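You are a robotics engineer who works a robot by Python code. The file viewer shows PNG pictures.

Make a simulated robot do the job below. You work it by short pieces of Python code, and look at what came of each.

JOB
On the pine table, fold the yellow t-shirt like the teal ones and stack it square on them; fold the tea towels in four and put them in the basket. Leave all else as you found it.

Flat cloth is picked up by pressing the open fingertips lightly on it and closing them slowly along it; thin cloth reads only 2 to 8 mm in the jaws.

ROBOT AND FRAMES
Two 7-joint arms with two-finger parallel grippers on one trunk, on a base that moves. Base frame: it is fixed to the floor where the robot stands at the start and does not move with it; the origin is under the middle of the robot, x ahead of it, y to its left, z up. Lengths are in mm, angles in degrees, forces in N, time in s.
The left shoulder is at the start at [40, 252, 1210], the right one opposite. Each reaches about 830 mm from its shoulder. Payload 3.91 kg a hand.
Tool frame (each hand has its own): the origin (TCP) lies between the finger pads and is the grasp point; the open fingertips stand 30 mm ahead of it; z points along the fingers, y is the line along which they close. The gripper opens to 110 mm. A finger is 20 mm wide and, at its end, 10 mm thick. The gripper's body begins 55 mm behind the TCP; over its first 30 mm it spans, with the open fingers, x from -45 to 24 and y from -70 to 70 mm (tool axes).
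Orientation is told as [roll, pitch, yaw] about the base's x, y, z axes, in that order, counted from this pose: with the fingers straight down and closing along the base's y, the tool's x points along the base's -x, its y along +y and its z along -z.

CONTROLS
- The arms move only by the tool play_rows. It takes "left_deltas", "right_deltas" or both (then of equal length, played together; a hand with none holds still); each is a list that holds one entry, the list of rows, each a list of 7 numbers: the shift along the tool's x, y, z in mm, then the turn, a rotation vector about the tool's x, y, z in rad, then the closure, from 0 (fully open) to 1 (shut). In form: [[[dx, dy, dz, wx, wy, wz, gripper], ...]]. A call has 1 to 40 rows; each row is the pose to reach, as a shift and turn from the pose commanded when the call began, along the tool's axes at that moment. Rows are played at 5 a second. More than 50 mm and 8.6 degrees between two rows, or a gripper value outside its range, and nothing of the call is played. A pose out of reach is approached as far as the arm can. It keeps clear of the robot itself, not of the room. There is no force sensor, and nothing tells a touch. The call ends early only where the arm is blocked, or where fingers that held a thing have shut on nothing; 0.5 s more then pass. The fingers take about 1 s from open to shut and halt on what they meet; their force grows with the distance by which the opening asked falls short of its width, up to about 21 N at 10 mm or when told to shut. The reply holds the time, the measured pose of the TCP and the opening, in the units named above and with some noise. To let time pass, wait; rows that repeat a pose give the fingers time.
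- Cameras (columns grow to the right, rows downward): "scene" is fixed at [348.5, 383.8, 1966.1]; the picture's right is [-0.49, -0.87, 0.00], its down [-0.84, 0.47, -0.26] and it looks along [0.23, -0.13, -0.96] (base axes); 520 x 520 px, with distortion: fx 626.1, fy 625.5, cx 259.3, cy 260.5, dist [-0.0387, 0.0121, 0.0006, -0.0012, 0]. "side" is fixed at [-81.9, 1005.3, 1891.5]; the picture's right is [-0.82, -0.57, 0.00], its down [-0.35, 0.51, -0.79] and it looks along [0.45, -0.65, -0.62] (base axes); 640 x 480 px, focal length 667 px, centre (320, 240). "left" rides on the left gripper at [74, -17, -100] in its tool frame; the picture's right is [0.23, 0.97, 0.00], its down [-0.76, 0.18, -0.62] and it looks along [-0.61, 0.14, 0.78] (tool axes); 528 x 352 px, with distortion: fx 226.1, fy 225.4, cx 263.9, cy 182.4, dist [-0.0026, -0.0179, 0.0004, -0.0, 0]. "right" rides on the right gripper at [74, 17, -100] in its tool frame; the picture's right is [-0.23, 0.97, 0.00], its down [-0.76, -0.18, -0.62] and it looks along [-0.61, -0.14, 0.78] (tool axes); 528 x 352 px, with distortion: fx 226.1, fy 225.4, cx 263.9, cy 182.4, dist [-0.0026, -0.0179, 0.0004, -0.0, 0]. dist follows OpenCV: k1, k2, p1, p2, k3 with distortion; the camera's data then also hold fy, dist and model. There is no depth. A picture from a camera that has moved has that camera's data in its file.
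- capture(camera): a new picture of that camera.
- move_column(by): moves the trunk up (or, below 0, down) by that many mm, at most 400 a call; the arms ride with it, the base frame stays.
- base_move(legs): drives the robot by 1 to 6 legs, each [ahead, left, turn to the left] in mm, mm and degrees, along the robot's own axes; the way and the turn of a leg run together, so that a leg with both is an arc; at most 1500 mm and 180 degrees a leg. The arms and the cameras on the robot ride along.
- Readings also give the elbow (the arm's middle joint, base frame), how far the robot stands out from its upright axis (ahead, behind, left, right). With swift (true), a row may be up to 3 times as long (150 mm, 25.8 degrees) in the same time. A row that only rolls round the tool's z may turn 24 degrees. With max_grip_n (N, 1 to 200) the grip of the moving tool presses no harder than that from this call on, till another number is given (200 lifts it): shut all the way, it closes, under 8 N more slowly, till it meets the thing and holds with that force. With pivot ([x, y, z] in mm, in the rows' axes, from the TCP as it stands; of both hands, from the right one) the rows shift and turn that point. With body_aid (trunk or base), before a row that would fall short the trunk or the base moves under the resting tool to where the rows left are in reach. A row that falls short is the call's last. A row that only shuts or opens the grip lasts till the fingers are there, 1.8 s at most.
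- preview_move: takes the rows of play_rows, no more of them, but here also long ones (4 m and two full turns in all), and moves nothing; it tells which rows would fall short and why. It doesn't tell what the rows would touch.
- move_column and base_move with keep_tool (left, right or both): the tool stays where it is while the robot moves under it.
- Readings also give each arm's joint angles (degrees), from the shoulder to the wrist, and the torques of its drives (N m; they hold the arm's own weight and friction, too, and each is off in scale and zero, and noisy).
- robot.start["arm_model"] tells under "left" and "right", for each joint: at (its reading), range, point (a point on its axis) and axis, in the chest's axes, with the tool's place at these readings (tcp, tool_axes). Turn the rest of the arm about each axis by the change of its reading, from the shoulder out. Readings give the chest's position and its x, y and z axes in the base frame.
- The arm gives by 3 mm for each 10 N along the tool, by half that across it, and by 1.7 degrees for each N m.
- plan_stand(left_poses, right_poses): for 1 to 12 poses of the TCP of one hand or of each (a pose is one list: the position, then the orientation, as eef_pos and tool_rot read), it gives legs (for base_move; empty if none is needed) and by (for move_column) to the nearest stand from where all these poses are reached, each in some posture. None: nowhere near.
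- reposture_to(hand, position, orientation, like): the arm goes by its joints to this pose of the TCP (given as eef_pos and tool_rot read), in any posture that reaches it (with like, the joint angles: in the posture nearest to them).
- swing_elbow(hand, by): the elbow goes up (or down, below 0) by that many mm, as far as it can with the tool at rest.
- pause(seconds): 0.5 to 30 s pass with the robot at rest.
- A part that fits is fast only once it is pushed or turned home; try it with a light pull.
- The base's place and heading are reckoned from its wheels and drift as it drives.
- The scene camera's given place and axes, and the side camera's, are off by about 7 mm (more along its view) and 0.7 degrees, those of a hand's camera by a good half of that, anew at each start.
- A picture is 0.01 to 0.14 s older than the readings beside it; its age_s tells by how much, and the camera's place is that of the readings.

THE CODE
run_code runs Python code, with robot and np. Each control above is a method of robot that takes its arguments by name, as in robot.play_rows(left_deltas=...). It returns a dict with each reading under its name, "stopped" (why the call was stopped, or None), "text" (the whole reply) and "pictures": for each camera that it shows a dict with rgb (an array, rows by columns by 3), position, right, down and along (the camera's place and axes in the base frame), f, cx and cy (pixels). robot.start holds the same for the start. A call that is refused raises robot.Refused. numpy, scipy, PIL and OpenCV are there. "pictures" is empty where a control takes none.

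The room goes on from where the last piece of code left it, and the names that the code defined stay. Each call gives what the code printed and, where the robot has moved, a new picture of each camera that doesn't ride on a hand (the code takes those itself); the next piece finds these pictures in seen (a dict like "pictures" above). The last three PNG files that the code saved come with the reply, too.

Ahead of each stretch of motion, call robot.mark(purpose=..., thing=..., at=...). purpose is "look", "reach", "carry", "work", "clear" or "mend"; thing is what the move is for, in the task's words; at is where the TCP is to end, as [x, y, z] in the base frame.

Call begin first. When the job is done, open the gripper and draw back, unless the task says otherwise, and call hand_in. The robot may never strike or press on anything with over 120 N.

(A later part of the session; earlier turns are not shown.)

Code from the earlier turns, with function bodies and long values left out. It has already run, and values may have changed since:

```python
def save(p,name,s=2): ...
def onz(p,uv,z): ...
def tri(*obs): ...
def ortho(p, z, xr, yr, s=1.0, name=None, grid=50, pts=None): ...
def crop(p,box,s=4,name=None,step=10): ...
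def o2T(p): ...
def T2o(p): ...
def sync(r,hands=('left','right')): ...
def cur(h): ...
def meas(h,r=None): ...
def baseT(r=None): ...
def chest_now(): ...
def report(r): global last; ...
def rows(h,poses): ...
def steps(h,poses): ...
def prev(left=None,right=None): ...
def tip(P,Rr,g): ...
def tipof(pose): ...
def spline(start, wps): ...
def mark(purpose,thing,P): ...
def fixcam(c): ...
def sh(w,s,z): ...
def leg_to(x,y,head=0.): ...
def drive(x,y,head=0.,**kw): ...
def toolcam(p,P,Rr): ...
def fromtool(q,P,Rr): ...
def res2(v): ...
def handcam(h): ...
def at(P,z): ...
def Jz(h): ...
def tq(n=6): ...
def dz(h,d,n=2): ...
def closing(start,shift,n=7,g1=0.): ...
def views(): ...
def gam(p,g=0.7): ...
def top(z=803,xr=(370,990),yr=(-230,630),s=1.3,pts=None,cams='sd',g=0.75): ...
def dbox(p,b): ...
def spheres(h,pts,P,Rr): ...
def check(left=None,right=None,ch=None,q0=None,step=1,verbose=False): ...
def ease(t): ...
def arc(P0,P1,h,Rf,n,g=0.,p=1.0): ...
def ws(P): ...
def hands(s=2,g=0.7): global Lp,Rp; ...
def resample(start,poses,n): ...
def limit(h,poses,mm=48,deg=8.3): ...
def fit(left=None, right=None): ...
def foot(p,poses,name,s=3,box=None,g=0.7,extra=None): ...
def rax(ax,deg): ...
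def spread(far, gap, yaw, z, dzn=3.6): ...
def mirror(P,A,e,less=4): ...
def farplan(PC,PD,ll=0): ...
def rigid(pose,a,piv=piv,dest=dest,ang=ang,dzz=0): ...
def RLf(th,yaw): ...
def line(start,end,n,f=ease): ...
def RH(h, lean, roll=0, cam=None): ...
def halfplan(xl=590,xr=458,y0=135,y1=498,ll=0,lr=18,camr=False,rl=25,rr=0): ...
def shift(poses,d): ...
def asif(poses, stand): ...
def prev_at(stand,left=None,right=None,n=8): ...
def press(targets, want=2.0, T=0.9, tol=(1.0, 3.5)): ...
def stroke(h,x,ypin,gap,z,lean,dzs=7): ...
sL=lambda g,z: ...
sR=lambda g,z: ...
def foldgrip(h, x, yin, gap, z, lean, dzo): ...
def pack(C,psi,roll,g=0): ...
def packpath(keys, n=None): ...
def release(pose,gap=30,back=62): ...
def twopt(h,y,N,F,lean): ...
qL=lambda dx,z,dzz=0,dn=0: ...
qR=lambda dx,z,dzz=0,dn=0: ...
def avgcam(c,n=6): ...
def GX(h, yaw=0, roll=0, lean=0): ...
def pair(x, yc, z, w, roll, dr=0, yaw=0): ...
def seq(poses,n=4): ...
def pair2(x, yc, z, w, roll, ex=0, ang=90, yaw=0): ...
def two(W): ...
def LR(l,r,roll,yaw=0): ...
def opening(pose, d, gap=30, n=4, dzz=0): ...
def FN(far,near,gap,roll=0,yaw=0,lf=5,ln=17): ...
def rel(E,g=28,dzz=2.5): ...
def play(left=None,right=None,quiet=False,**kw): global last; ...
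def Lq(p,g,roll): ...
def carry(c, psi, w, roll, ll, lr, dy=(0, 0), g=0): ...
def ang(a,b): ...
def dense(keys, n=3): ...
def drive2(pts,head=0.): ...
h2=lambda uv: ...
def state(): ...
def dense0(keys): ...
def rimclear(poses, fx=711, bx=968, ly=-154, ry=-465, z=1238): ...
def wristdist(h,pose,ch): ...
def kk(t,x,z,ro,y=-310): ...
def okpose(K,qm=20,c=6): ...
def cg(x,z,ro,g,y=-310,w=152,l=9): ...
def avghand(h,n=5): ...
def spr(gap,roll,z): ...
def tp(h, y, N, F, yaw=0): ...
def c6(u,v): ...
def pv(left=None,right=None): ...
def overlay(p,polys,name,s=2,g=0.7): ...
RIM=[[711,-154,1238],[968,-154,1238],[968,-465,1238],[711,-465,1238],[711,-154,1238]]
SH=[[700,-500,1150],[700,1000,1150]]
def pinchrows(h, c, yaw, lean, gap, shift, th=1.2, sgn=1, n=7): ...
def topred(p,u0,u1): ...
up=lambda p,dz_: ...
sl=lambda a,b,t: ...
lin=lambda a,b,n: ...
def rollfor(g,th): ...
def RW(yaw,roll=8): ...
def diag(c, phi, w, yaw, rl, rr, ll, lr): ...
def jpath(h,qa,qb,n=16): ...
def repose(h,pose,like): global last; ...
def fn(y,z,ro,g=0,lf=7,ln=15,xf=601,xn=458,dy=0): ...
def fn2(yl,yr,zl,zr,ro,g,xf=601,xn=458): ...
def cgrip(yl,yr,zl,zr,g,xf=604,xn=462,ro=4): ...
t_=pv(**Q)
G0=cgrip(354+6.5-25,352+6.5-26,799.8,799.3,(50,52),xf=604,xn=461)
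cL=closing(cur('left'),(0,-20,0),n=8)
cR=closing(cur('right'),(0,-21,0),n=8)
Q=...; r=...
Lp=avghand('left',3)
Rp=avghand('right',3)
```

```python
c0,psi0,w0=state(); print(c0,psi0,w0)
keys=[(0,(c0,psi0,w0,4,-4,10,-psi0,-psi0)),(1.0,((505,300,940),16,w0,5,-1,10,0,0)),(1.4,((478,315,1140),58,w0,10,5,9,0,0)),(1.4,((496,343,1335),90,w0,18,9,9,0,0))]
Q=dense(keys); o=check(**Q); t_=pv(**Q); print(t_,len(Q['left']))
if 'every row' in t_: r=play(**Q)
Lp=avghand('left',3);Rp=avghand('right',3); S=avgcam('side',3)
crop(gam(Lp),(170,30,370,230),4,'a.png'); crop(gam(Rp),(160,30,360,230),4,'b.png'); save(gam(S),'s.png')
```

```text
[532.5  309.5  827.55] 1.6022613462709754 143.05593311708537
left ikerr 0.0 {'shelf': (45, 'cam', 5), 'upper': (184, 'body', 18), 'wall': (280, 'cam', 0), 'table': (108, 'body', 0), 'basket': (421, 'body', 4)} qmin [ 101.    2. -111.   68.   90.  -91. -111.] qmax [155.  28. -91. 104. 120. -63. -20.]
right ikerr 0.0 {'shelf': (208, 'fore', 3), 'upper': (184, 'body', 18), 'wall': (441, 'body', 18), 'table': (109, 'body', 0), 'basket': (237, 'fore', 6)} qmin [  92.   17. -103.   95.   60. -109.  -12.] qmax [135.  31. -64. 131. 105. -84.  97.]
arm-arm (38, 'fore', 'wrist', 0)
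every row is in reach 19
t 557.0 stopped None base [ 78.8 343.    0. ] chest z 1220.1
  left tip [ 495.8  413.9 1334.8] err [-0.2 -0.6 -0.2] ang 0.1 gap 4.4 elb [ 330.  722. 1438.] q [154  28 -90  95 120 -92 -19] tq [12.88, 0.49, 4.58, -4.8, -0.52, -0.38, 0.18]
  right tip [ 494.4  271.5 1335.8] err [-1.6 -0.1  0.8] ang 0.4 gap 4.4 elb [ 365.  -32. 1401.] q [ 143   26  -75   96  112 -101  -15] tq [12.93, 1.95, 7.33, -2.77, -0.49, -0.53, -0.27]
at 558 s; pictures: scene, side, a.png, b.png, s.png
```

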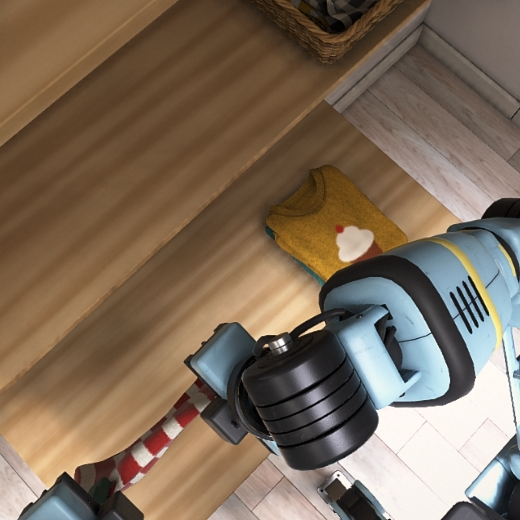

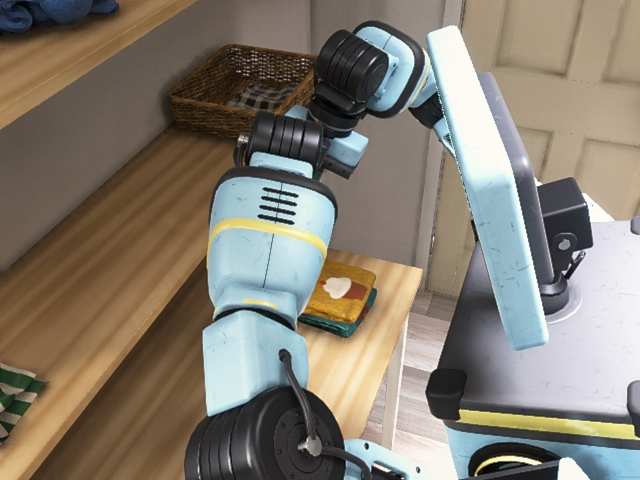

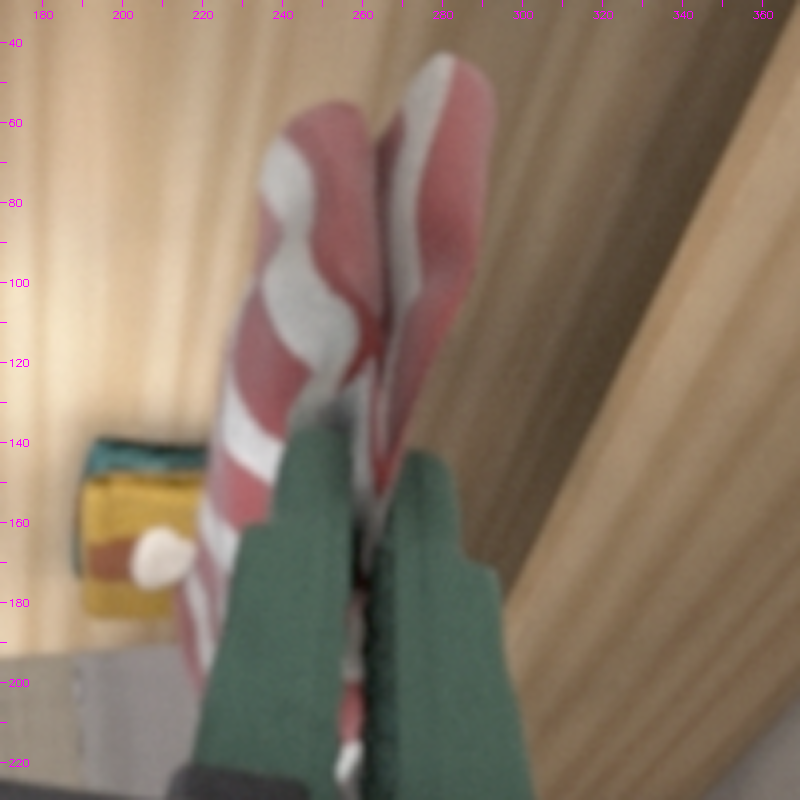

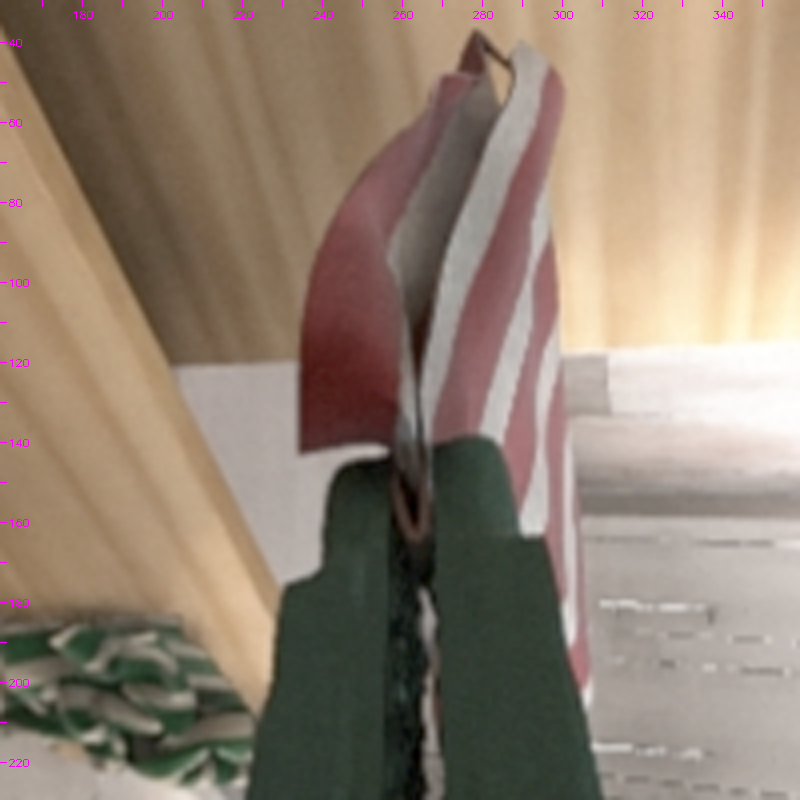

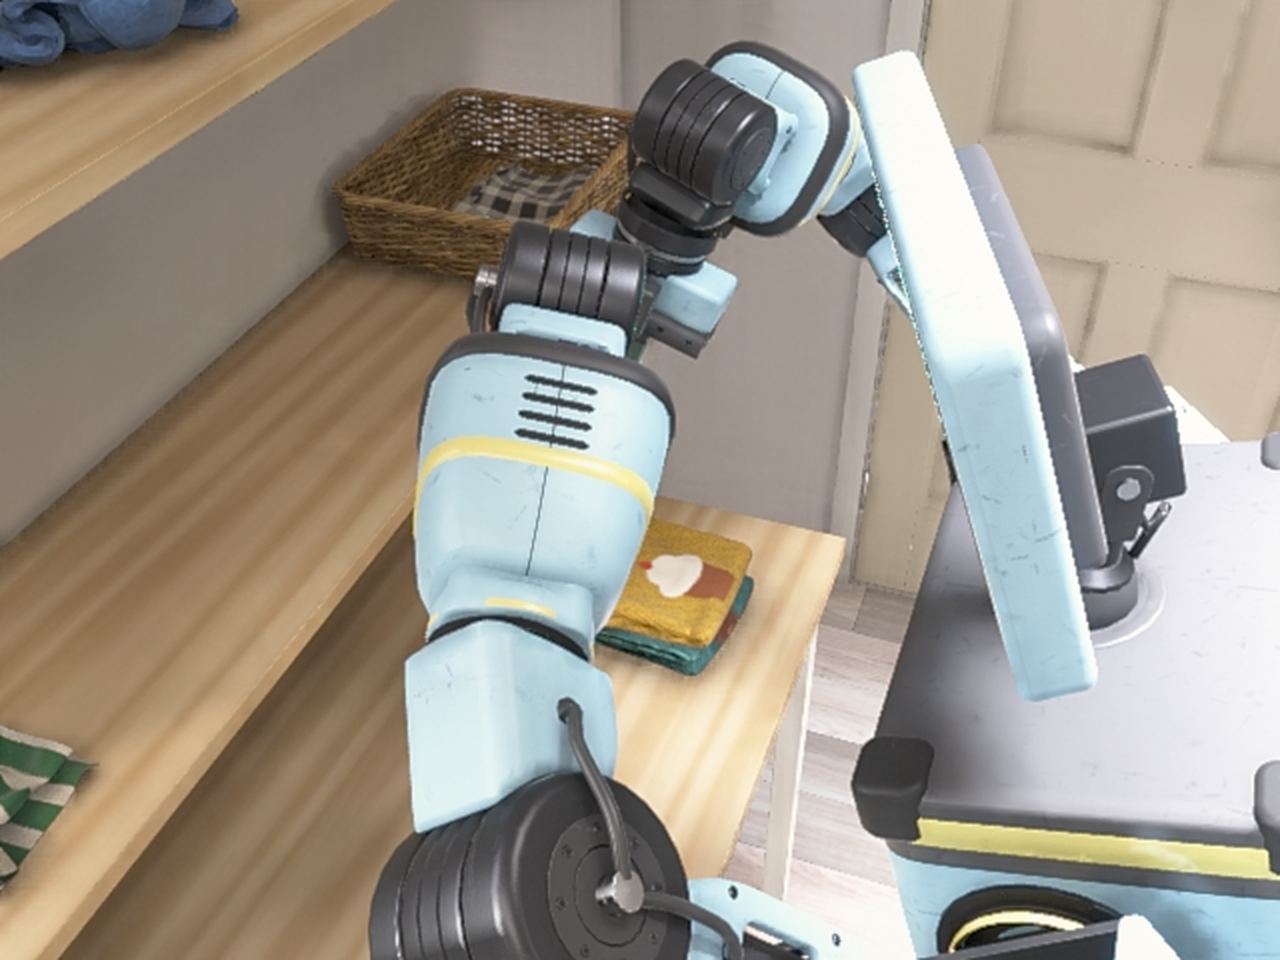

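```python
Rp=avghand('right',3); crop(gam(Rp),(210,20,330,200),6,'b.png')
r=robot.capture(camera='left'); print(r.get('left_finger_gap'),r.get('right_finger_gap'))
```

```text
None None
at 558 s; pictures: b.png
```

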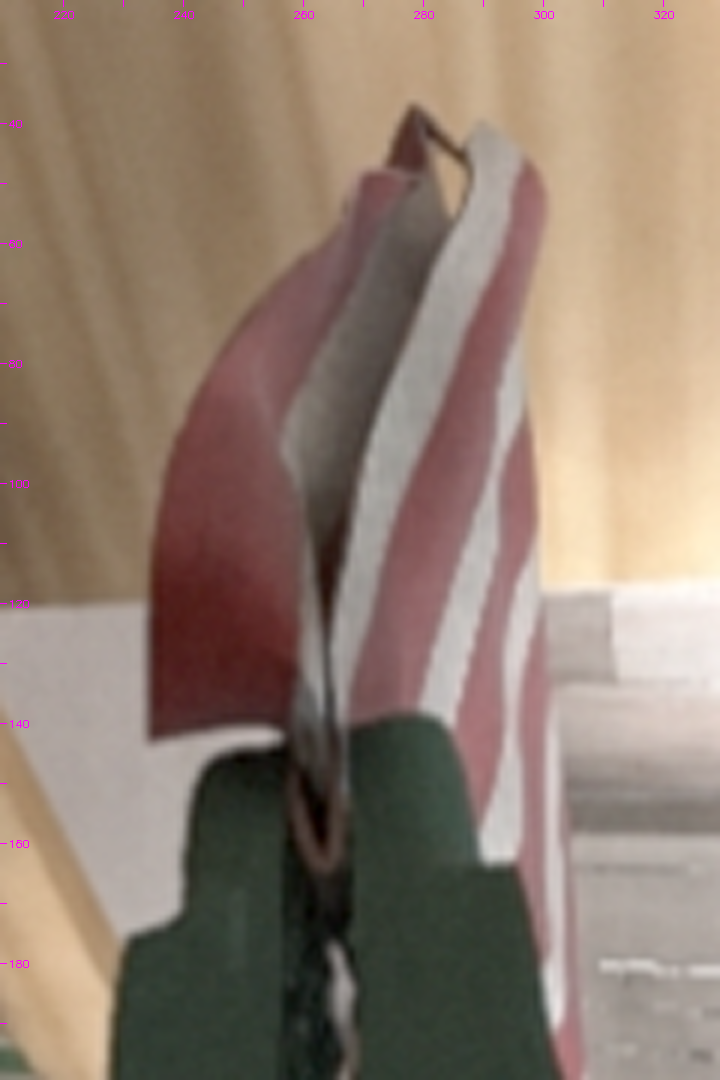

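```python
r=drive2([(110,-309)],0)
Lp=avghand('left',3);Rp=avghand('right',3); S=avgcam('side',3); C=avgcam('scene',3)
overlay(Lp,[RIM,SH],'l.png'); overlay(Rp,[RIM,SH],'r.png'); save(gam(S),'s.png'); print(state())
```

```text
[[  31.1 -652.    -0. ]]
t 564.1 stopped None base [  98.1 -307.3   -0.5] chest z 1220.1
  left tip [ 517.1 -241.2 1335.1] err [0. 0. 0.] ang 0.0 gap 4.4 elb [ 355.   68. 1438.] q [154  28 -90  95 120 -92 -19] tq [12.44, 1.25, 4.6, -4.23, -0.51, -0.16, 0.15]
  right tip [ 514.6 -382.9 1336.6] err [0. 0. 0.] ang 0.0 gap 4.4 elb [ 382. -685. 1401.] q [ 143   26  -75   95  111 -101  -15] tq [12.22, 1.12, 7.07, -2.84, -0.46, -0.49, -0.29]
(array([ 515.82620826, -312.0231653 , 1335.83689804]), np.float64(88.97089039463532), np.float64(141.7639334820518))
at 566 s; pictures: scene, side, l.png, r.png, s.png
```

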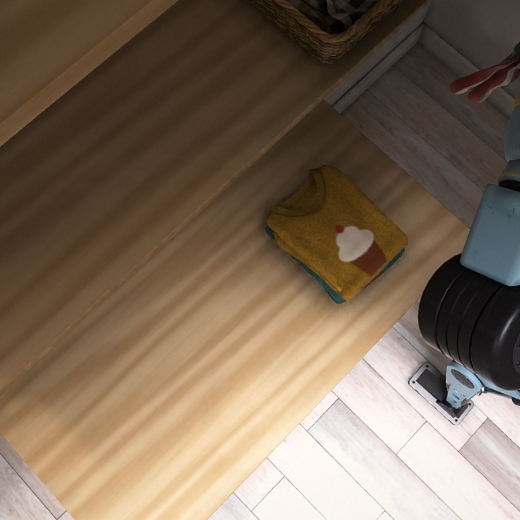

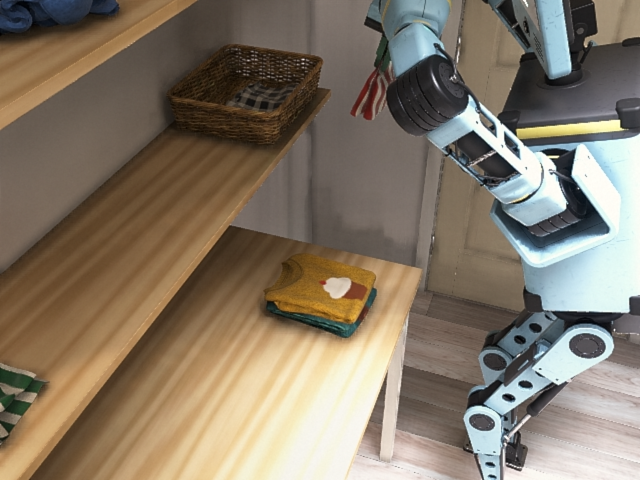

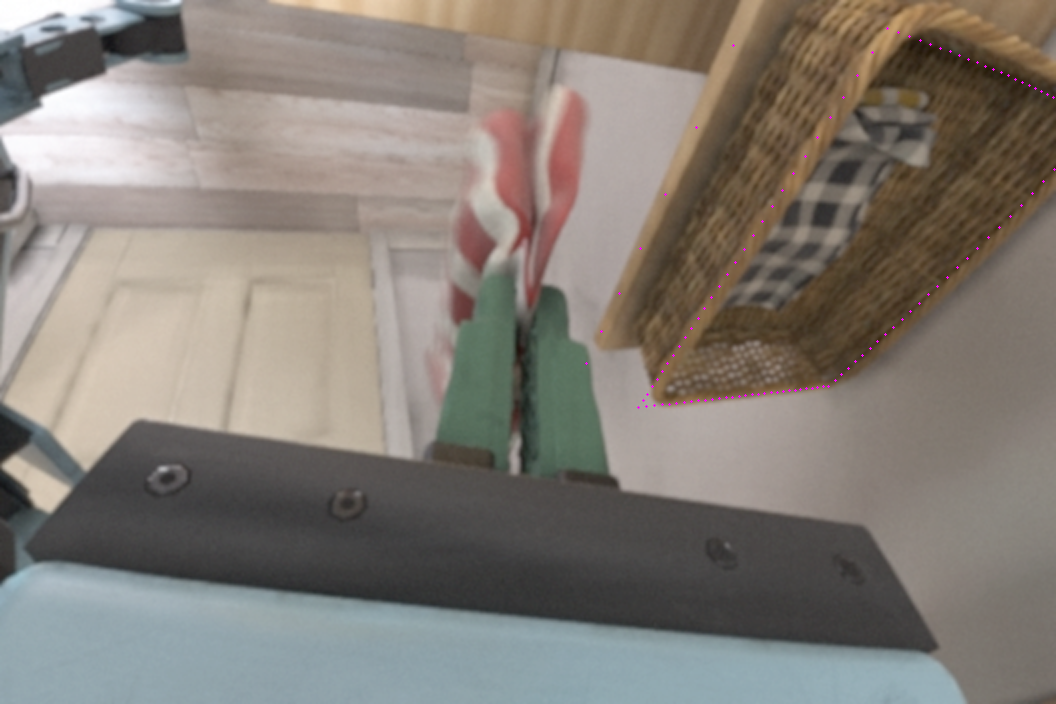

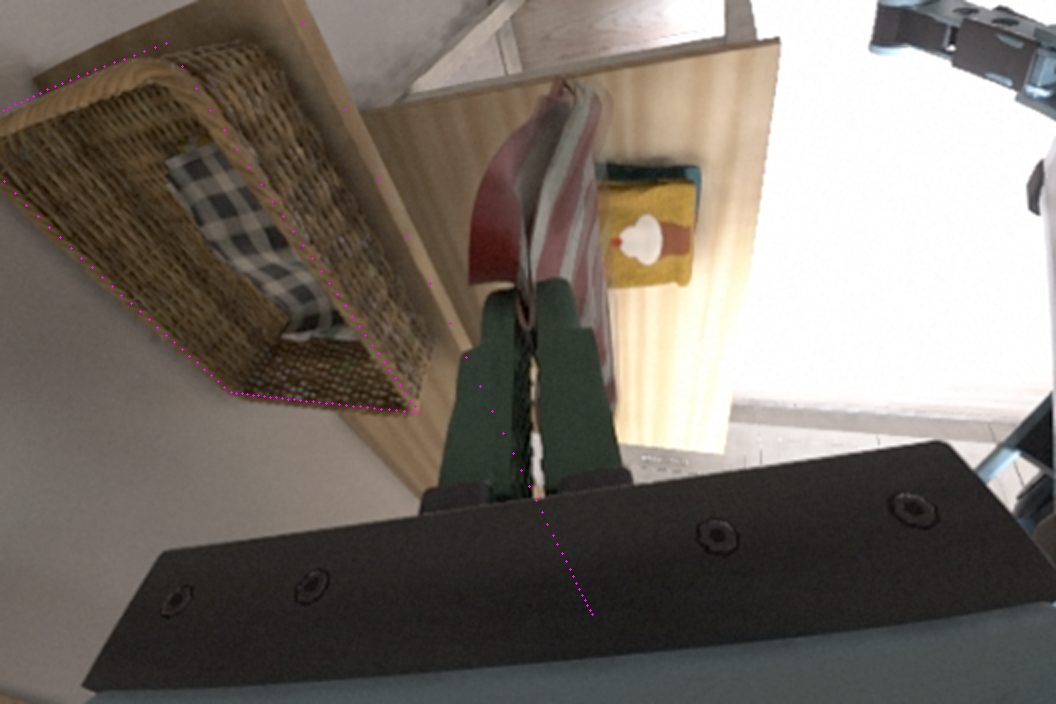

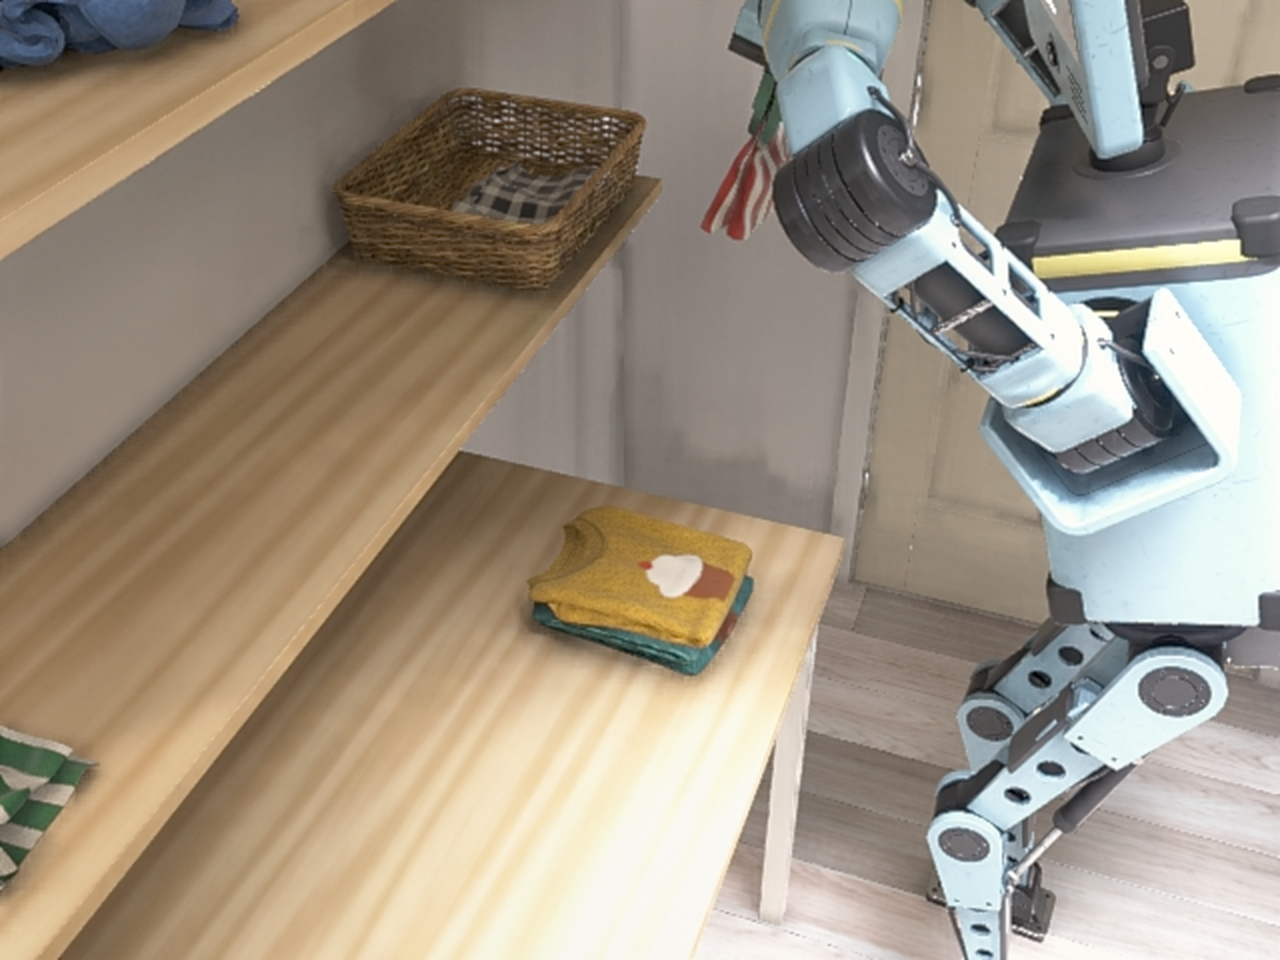

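```python
def kk(t,x,z,ro,y=-304,w=143): return (t,((x,y,z),90,w,ro,9,9,0,0))
def cg(x,z,ro,g,y=-304,w=143,l=9): return carry((x,y,z),90,w,ro,l,l,g=g)
c0,psi0,w0=state()
k0=(0,(c0,psi0,w0,18,9,9,0,0))
keys=[k0,kk(1.4,655,1384,52),kk(1.0,790,1380,64),kk(1.0,862,1322,56)]
Q=dense(keys); o=check(**Q); print(pv(**Q),len(Q['left'])); print(rimclear(Q['left']),rimclear(Q['right']))
keys2=[kk(0,862,1322,56),kk(0.6,850,1297,46),kk(0.6,821,1271,33),kk(0.6,798,1242,23),kk(0.6,776,1216,12),kk(0.6,760,1204,6)]
P2=[carry(k[1][0],*k[1][1:6]) for k in keys2]
print([ (rimclear([p[0]]),rimclear([p[1]])) for p in P2]); print(pv(Q['left']+[p[0] for p in P2],Q['right']+[p[1] for p in P2]))
print(tri((S,h2((707,230))),(Lp,h2((565,88)))))
```

```text
left ikerr 0.0 {'shelf': (156, 'body', 16), 'upper': (53, 'body', 10), 'wall': (152, 'body', 16), 'table': (422, 'upper', 16), 'basket': (65, 'body', 16)} qmin [ 134.   11. -101.   50.   73.  -91.  -48.] qmax [155.  28. -90.  96. 118. -55. -20.]
right ikerr 0.0 {'shelf': (156, 'body', 16), 'upper': (53, 'body', 10), 'wall': (152, 'body', 16), 'table': (490, 'upper', 16), 'basket': (65, 'body', 16)} qmin [ 128.    7.  -87.   46.   64. -101.  -51.] qmax [144.  26. -76.  95. 110. -60. -15.]
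arm-arm (82, 'body', 'body', 0)
every row is in reach 17
(74, 'body', 16) (77, 'body', 16)
[((74, 'body', 0), (77, 'body', 0)), ((65, 'body', 0), (65, 'body', 0)), ((55, 'body', 0), (55, 'body', 0)), ((44, 'body', 0), (44, 'body', 0)), ((32, 'finger', 0), (32, 'finger', 0)), ((18, 'finger', 0), (18, 'finger', 0))]
left hand would fall short: row 23 (row 23: the arm is stretched; short by 16.0 mm and 6.0 degrees; no clear posture reaches the last pose from here; it does with the base 100.0 mm ahead and 0.0 to the left; it does with the tool turned by [8.0, -29.0, 5.0] degrees about the base axes; with body_aid the robot looks for a place f
(array([ 553.2, -202.1, 1242.9]), [0.4, 0.4])
at 566 s; pictures: scene, side
```

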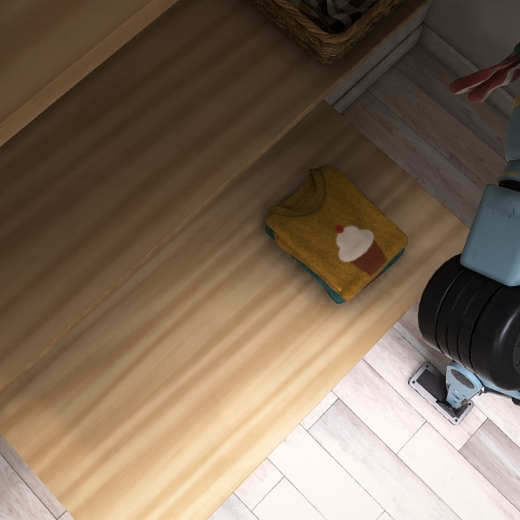

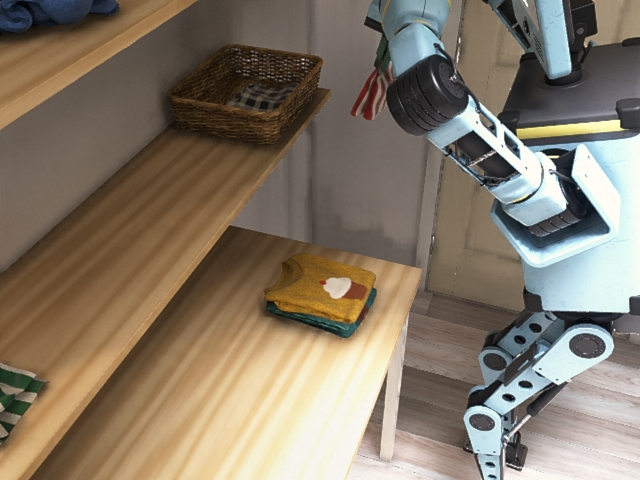

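```python
keys2=[kk(0,862,1318,56),kk(0.6,850,1295,47),kk(0.6,823,1269,36),kk(0.6,799,1241,27),kk(0.6,777,1216,19),kk(0.6,762,1204,14)]
P2=[carry(k[1][0],*k[1][1:6]) for k in keys2]
PP=[seq([p[i] for p in P2],2) for i in (0,1)]
rel=[cg(762-11,1201,13,24),cg(755,1240,16,24),cg(745,1280,20,24)]
print([ (rimclear([p[0]]),rimclear([p[1]])) for p in P2+rel]); print(pv(Q['left']+PP[0]+[p[0] for p in rel],Q['right']+PP[1]+[p[1] for p in rel]))
```

```text
[((71, 'body', 0), (74, 'body', 0)), ((62, 'body', 0), (62, 'body', 0)), ((48, 'body', 0), (48, 'body', 0)), ((37, 'body', 0), (37, 'body', 0)), ((28, 'finger', 0), (28, 'finger', 0)), ((14, 'finger', 0), (14, 'finger', 0)), ((-7, 'finger', 0), (-7, 'finger', 0)), ((4, 'finger', 0), (4, 'finger', 0)), ((22, 'finger', 0), (22, 'finger', 0))]
every row is in reach
at 566 s; pictures: scene, side
```

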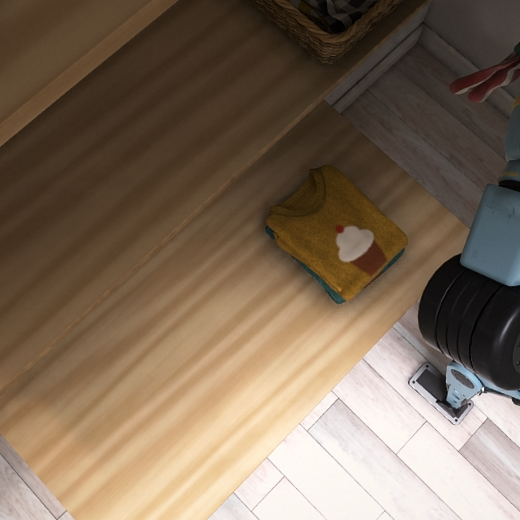

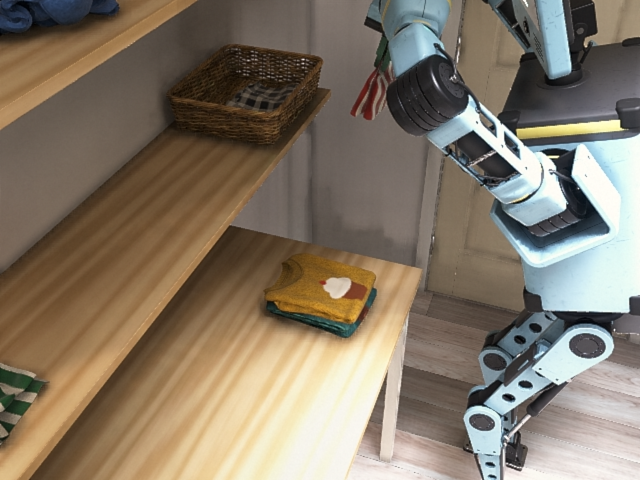

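```python
keys=[k0,kk(1.4,655,1384,52),kk(1.0,790,1380,64),kk(1.0,862,1322,56)]
Q=dense(keys); mark('carry','folded red tea towel into the basket',cg(768,1204,13,0)[1][0]); r=play(**Q)
Lp=avghand('left',3);Rp=avghand('right',3); S=avgcam('side',3)
overlay(Lp,[RIM],'l.png'); overlay(Rp,[RIM],'r.png'); crop(gam(S),(150,0,400,170),4,'a.png')
```

```text
t 569.9 stopped None base [  98.2 -307.5   -0.5] chest z 1220.1
  left tip [ 863.  -232.8 1321.8] err [ 1.  -0.2 -0.3] ang 0.1 gap 4.4 elb [ 444.  -25. 1351.] q [132  11 -94  50  78 -57 -48] tq [20.13, 1.68, 5.0, -2.61, -0.58, 0.4, 0.06]
  right tip [ 862.4 -375.8 1321.8] err [ 0.5 -0.4 -0.1] ang 0.3 gap 4.4 elb [ 446. -576. 1335.] q [128   7 -84  46  71 -61 -51] tq [20.28, 3.29, 6.34, -0.32, -0.8, 0.43, -0.26]
at 570 s; pictures: scene, side, l.png, r.png, a.png
```

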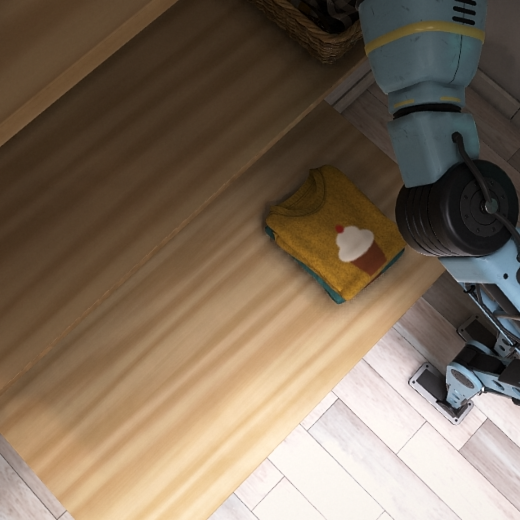

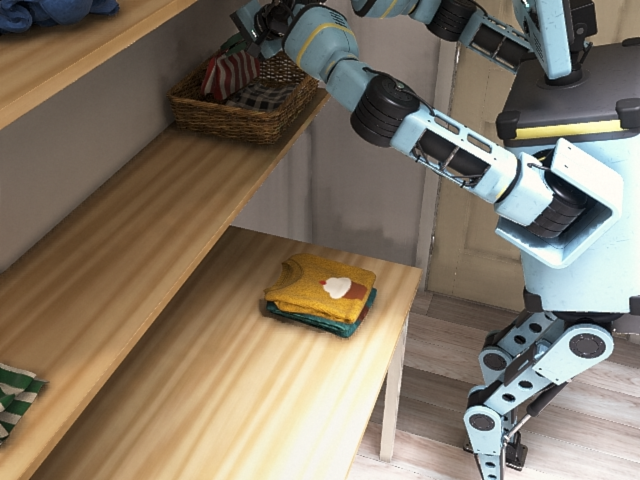

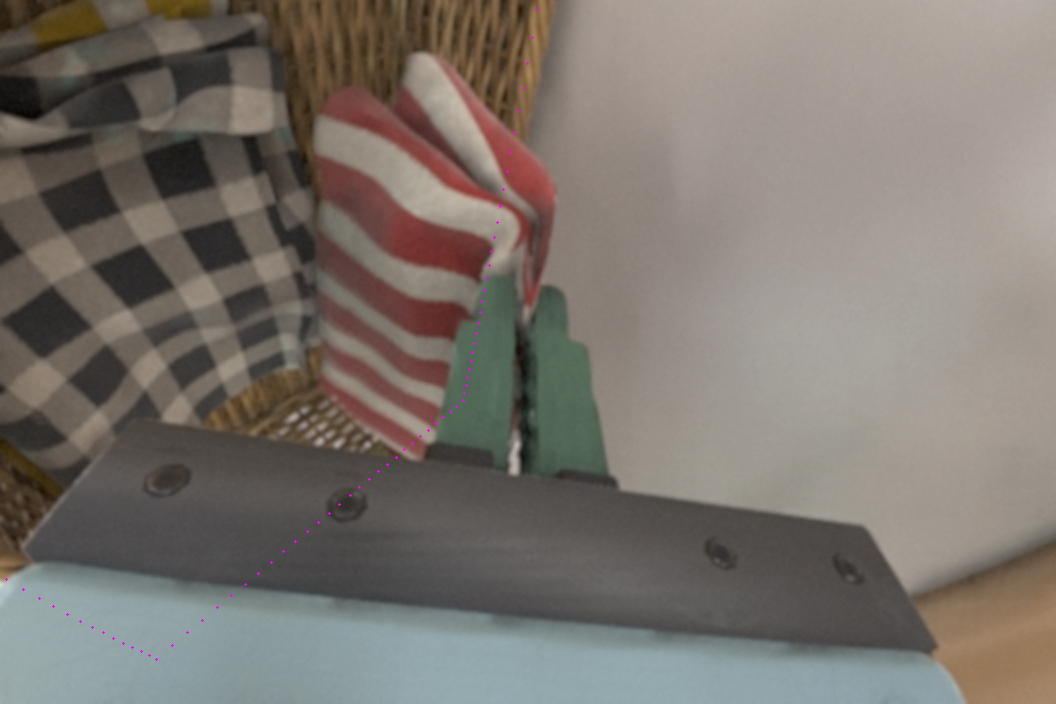

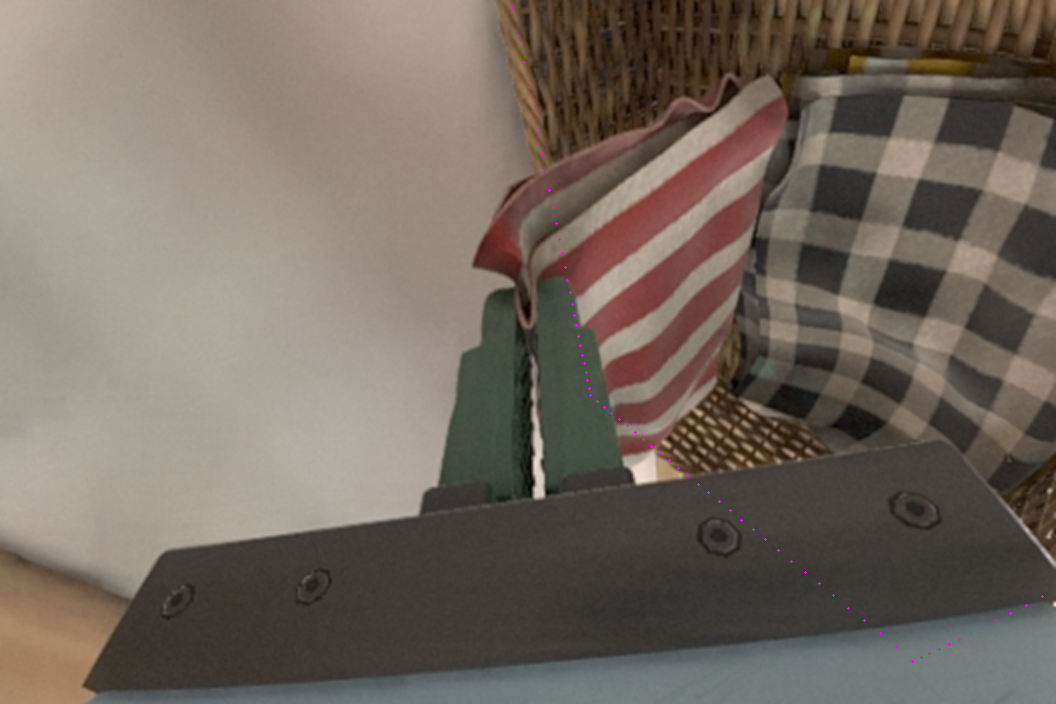

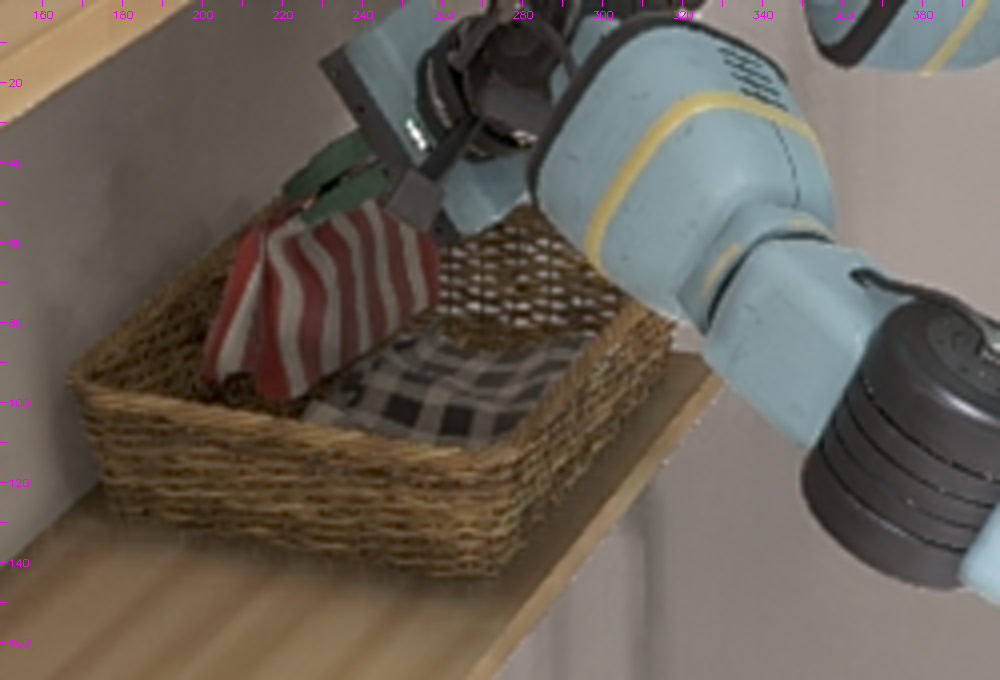

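```python
print(tri((S,(218,99)),(Lp,h2((345,90)))),tri((S,(203,94)),(Lp,h2((418,54)))),tri((S,(259,75)),(Rp,h2((772,80)))),tri((Lp,h2((322,385))),(Rp,h2((772,80)))))
print([onz(Lp,h2(u),1180).round() for u in[(262,18),(300,200),(300,365)]],[onz(Rp,h2(u),1180).round() for u in[(797,80),(750,260)]])
```

```text
(array([ 866.6, -200.2, 1229. ]), [3.6, 3.6]) (array([ 892.3, -187. , 1241.1]), [0.8, 0.8]) (array([ 860.7, -402.8, 1200.9]), [4.7, 4.7]) (array([ 868.5, -398. , 1191.8]), [2.7, 2.7])
[array([ 874., -193., 1180.]), array([ 878., -269., 1180.]), array([ 860., -381., 1180.])] [array([ 868., -394., 1180.]), array([ 876., -304., 1180.])]
at 570 s; pictures: none, as the robot has not moved
```

```python
keys2=[kk(0,862,1322,56),kk(0.6,878,1304,56),kk(0.6,862,1282,48),kk(0.6,833,1259,37),kk(0.6,806,1235,27),kk(0.6,783,1214,19),kk(0.6,767,1204,14)]
Q=dense(keys2); t_=pv(**Q); print(t_,rimclear(Q['left']),rimclear(Q['right']))
if 'every row' in t_: r=play(**Q)
Lp=avghand('left',3);Rp=avghand('right',3); S=avgcam('side',3)
save(gam(Lp,0.6),'l.png'); save(gam(Rp,0.6),'r.png'); crop(gam(S),(150,0,400,170),4,'a.png')
```

```text
every row is in reach (19, 'finger', 17) (19, 'finger', 17)
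t 574.5 stopped None base [  98.2 -307.4   -0.5] chest z 1220.0
  left tip [ 767.4 -233.  1203.7] err [ 0.2 -0.5 -0.4] ang 0.3 gap 4.1 elb [ 457.  -56. 1322.] q [126   6 -89  39  99 -90 -56] tq [20.53, 0.95, 4.04, -1.18, -0.08, 0.16, 0.07]
  right tip [ 767.7 -375.4 1203.9] err [ 0.8 -0.  -0.2] ang 0.2 gap 4.4 elb [ 454. -539. 1314.] q [124   1 -80  32  91 -92 -59] tq [20.33, 1.66, 5.3, 0.56, -0.14, -0.03, -0.35]
at 575 s; pictures: scene, side, l.png, r.png, a.png
```

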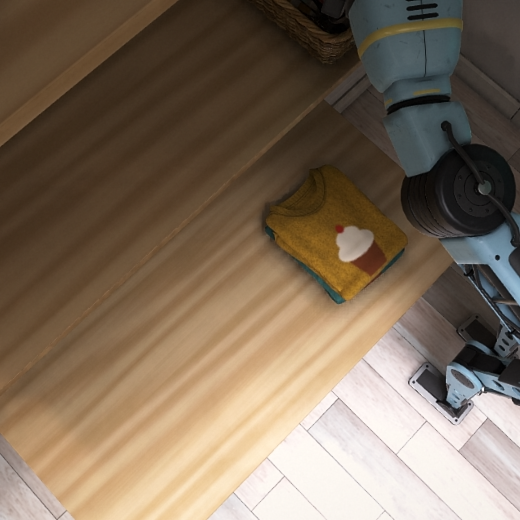

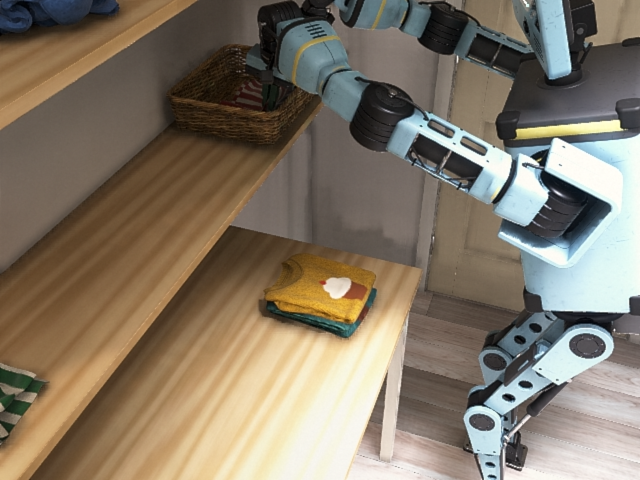

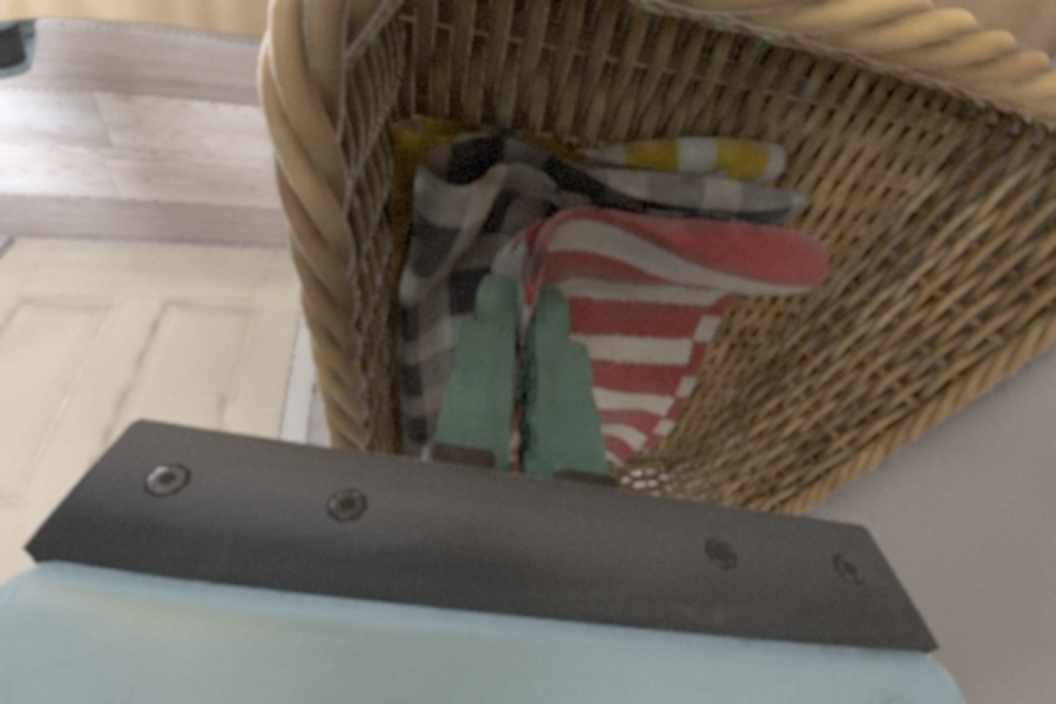

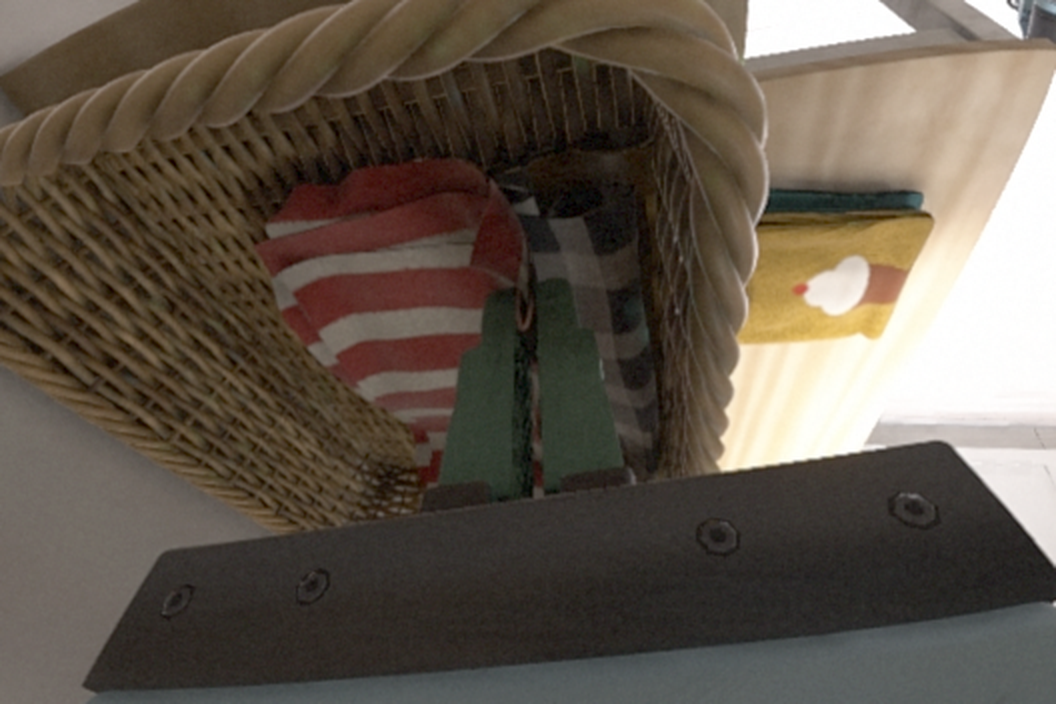

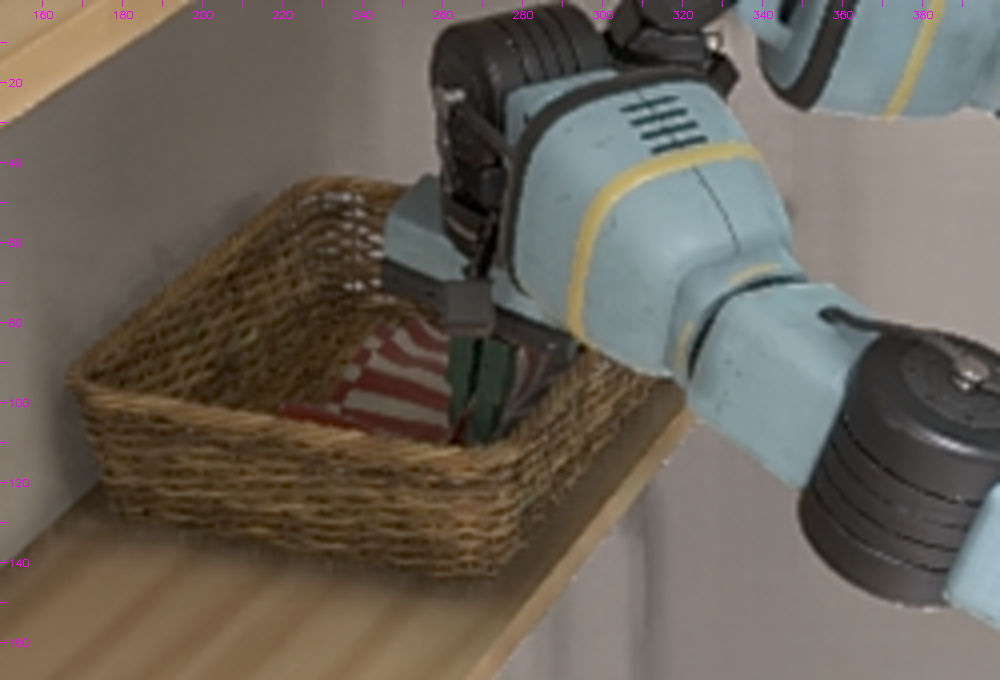

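```python
W=[(0.8,cg(764,1200,13,24)),(0.8,cg(764,1240,15,24)),(0.6,cg(755,1280,18,24)),(0.6,cg(712,1290,17,26)),(1.0,cg(612,1275,15,34))]
Q=two(W); t_=pv(**Q); print(t_,rimclear(Q['left']),rimclear(Q['right']))
if 'every row' in t_:
    mark('clear','folded red tea towel',Q['right'][-1][0]); r=play(**Q)
Lp=avghand('left',3);Rp=avghand('right',3); S=avgcam('side',4)
save(gam(Lp,0.6),'l.png'); save(gam(Rp,0.6),'r.png'); crop(gam(S),(150,20,350,160),5,'a.png')
```

```text
every row is in reach (4, 'finger', 3) (4, 'finger', 3)
t 578.8 stopped None base [  98.2 -307.4   -0.5] chest z 1219.0
  left tip [ 613.4 -231.9 1275.2] err [1.3 0.5 0.2] ang 0.2 gap 33.7 elb [ 412.   52. 1376.] q [138  25 -86  84 107 -94 -28] tq [15.81, -0.64, 6.28, -2.74, -0.09, 0.18, 0.05]
  right tip [ 612.7 -376.3 1275. ] err [ 0.6 -0.7 -0. ] ang 0.3 gap 33.7 elb [ 428. -654. 1345.] q [ 130   21  -74   82   99 -101  -26] tq [15.63, 0.14, 8.32, -1.06, -0.07, 0.05, -0.35]
at 579 s; pictures: scene, side, l.png, r.png, a.png
```

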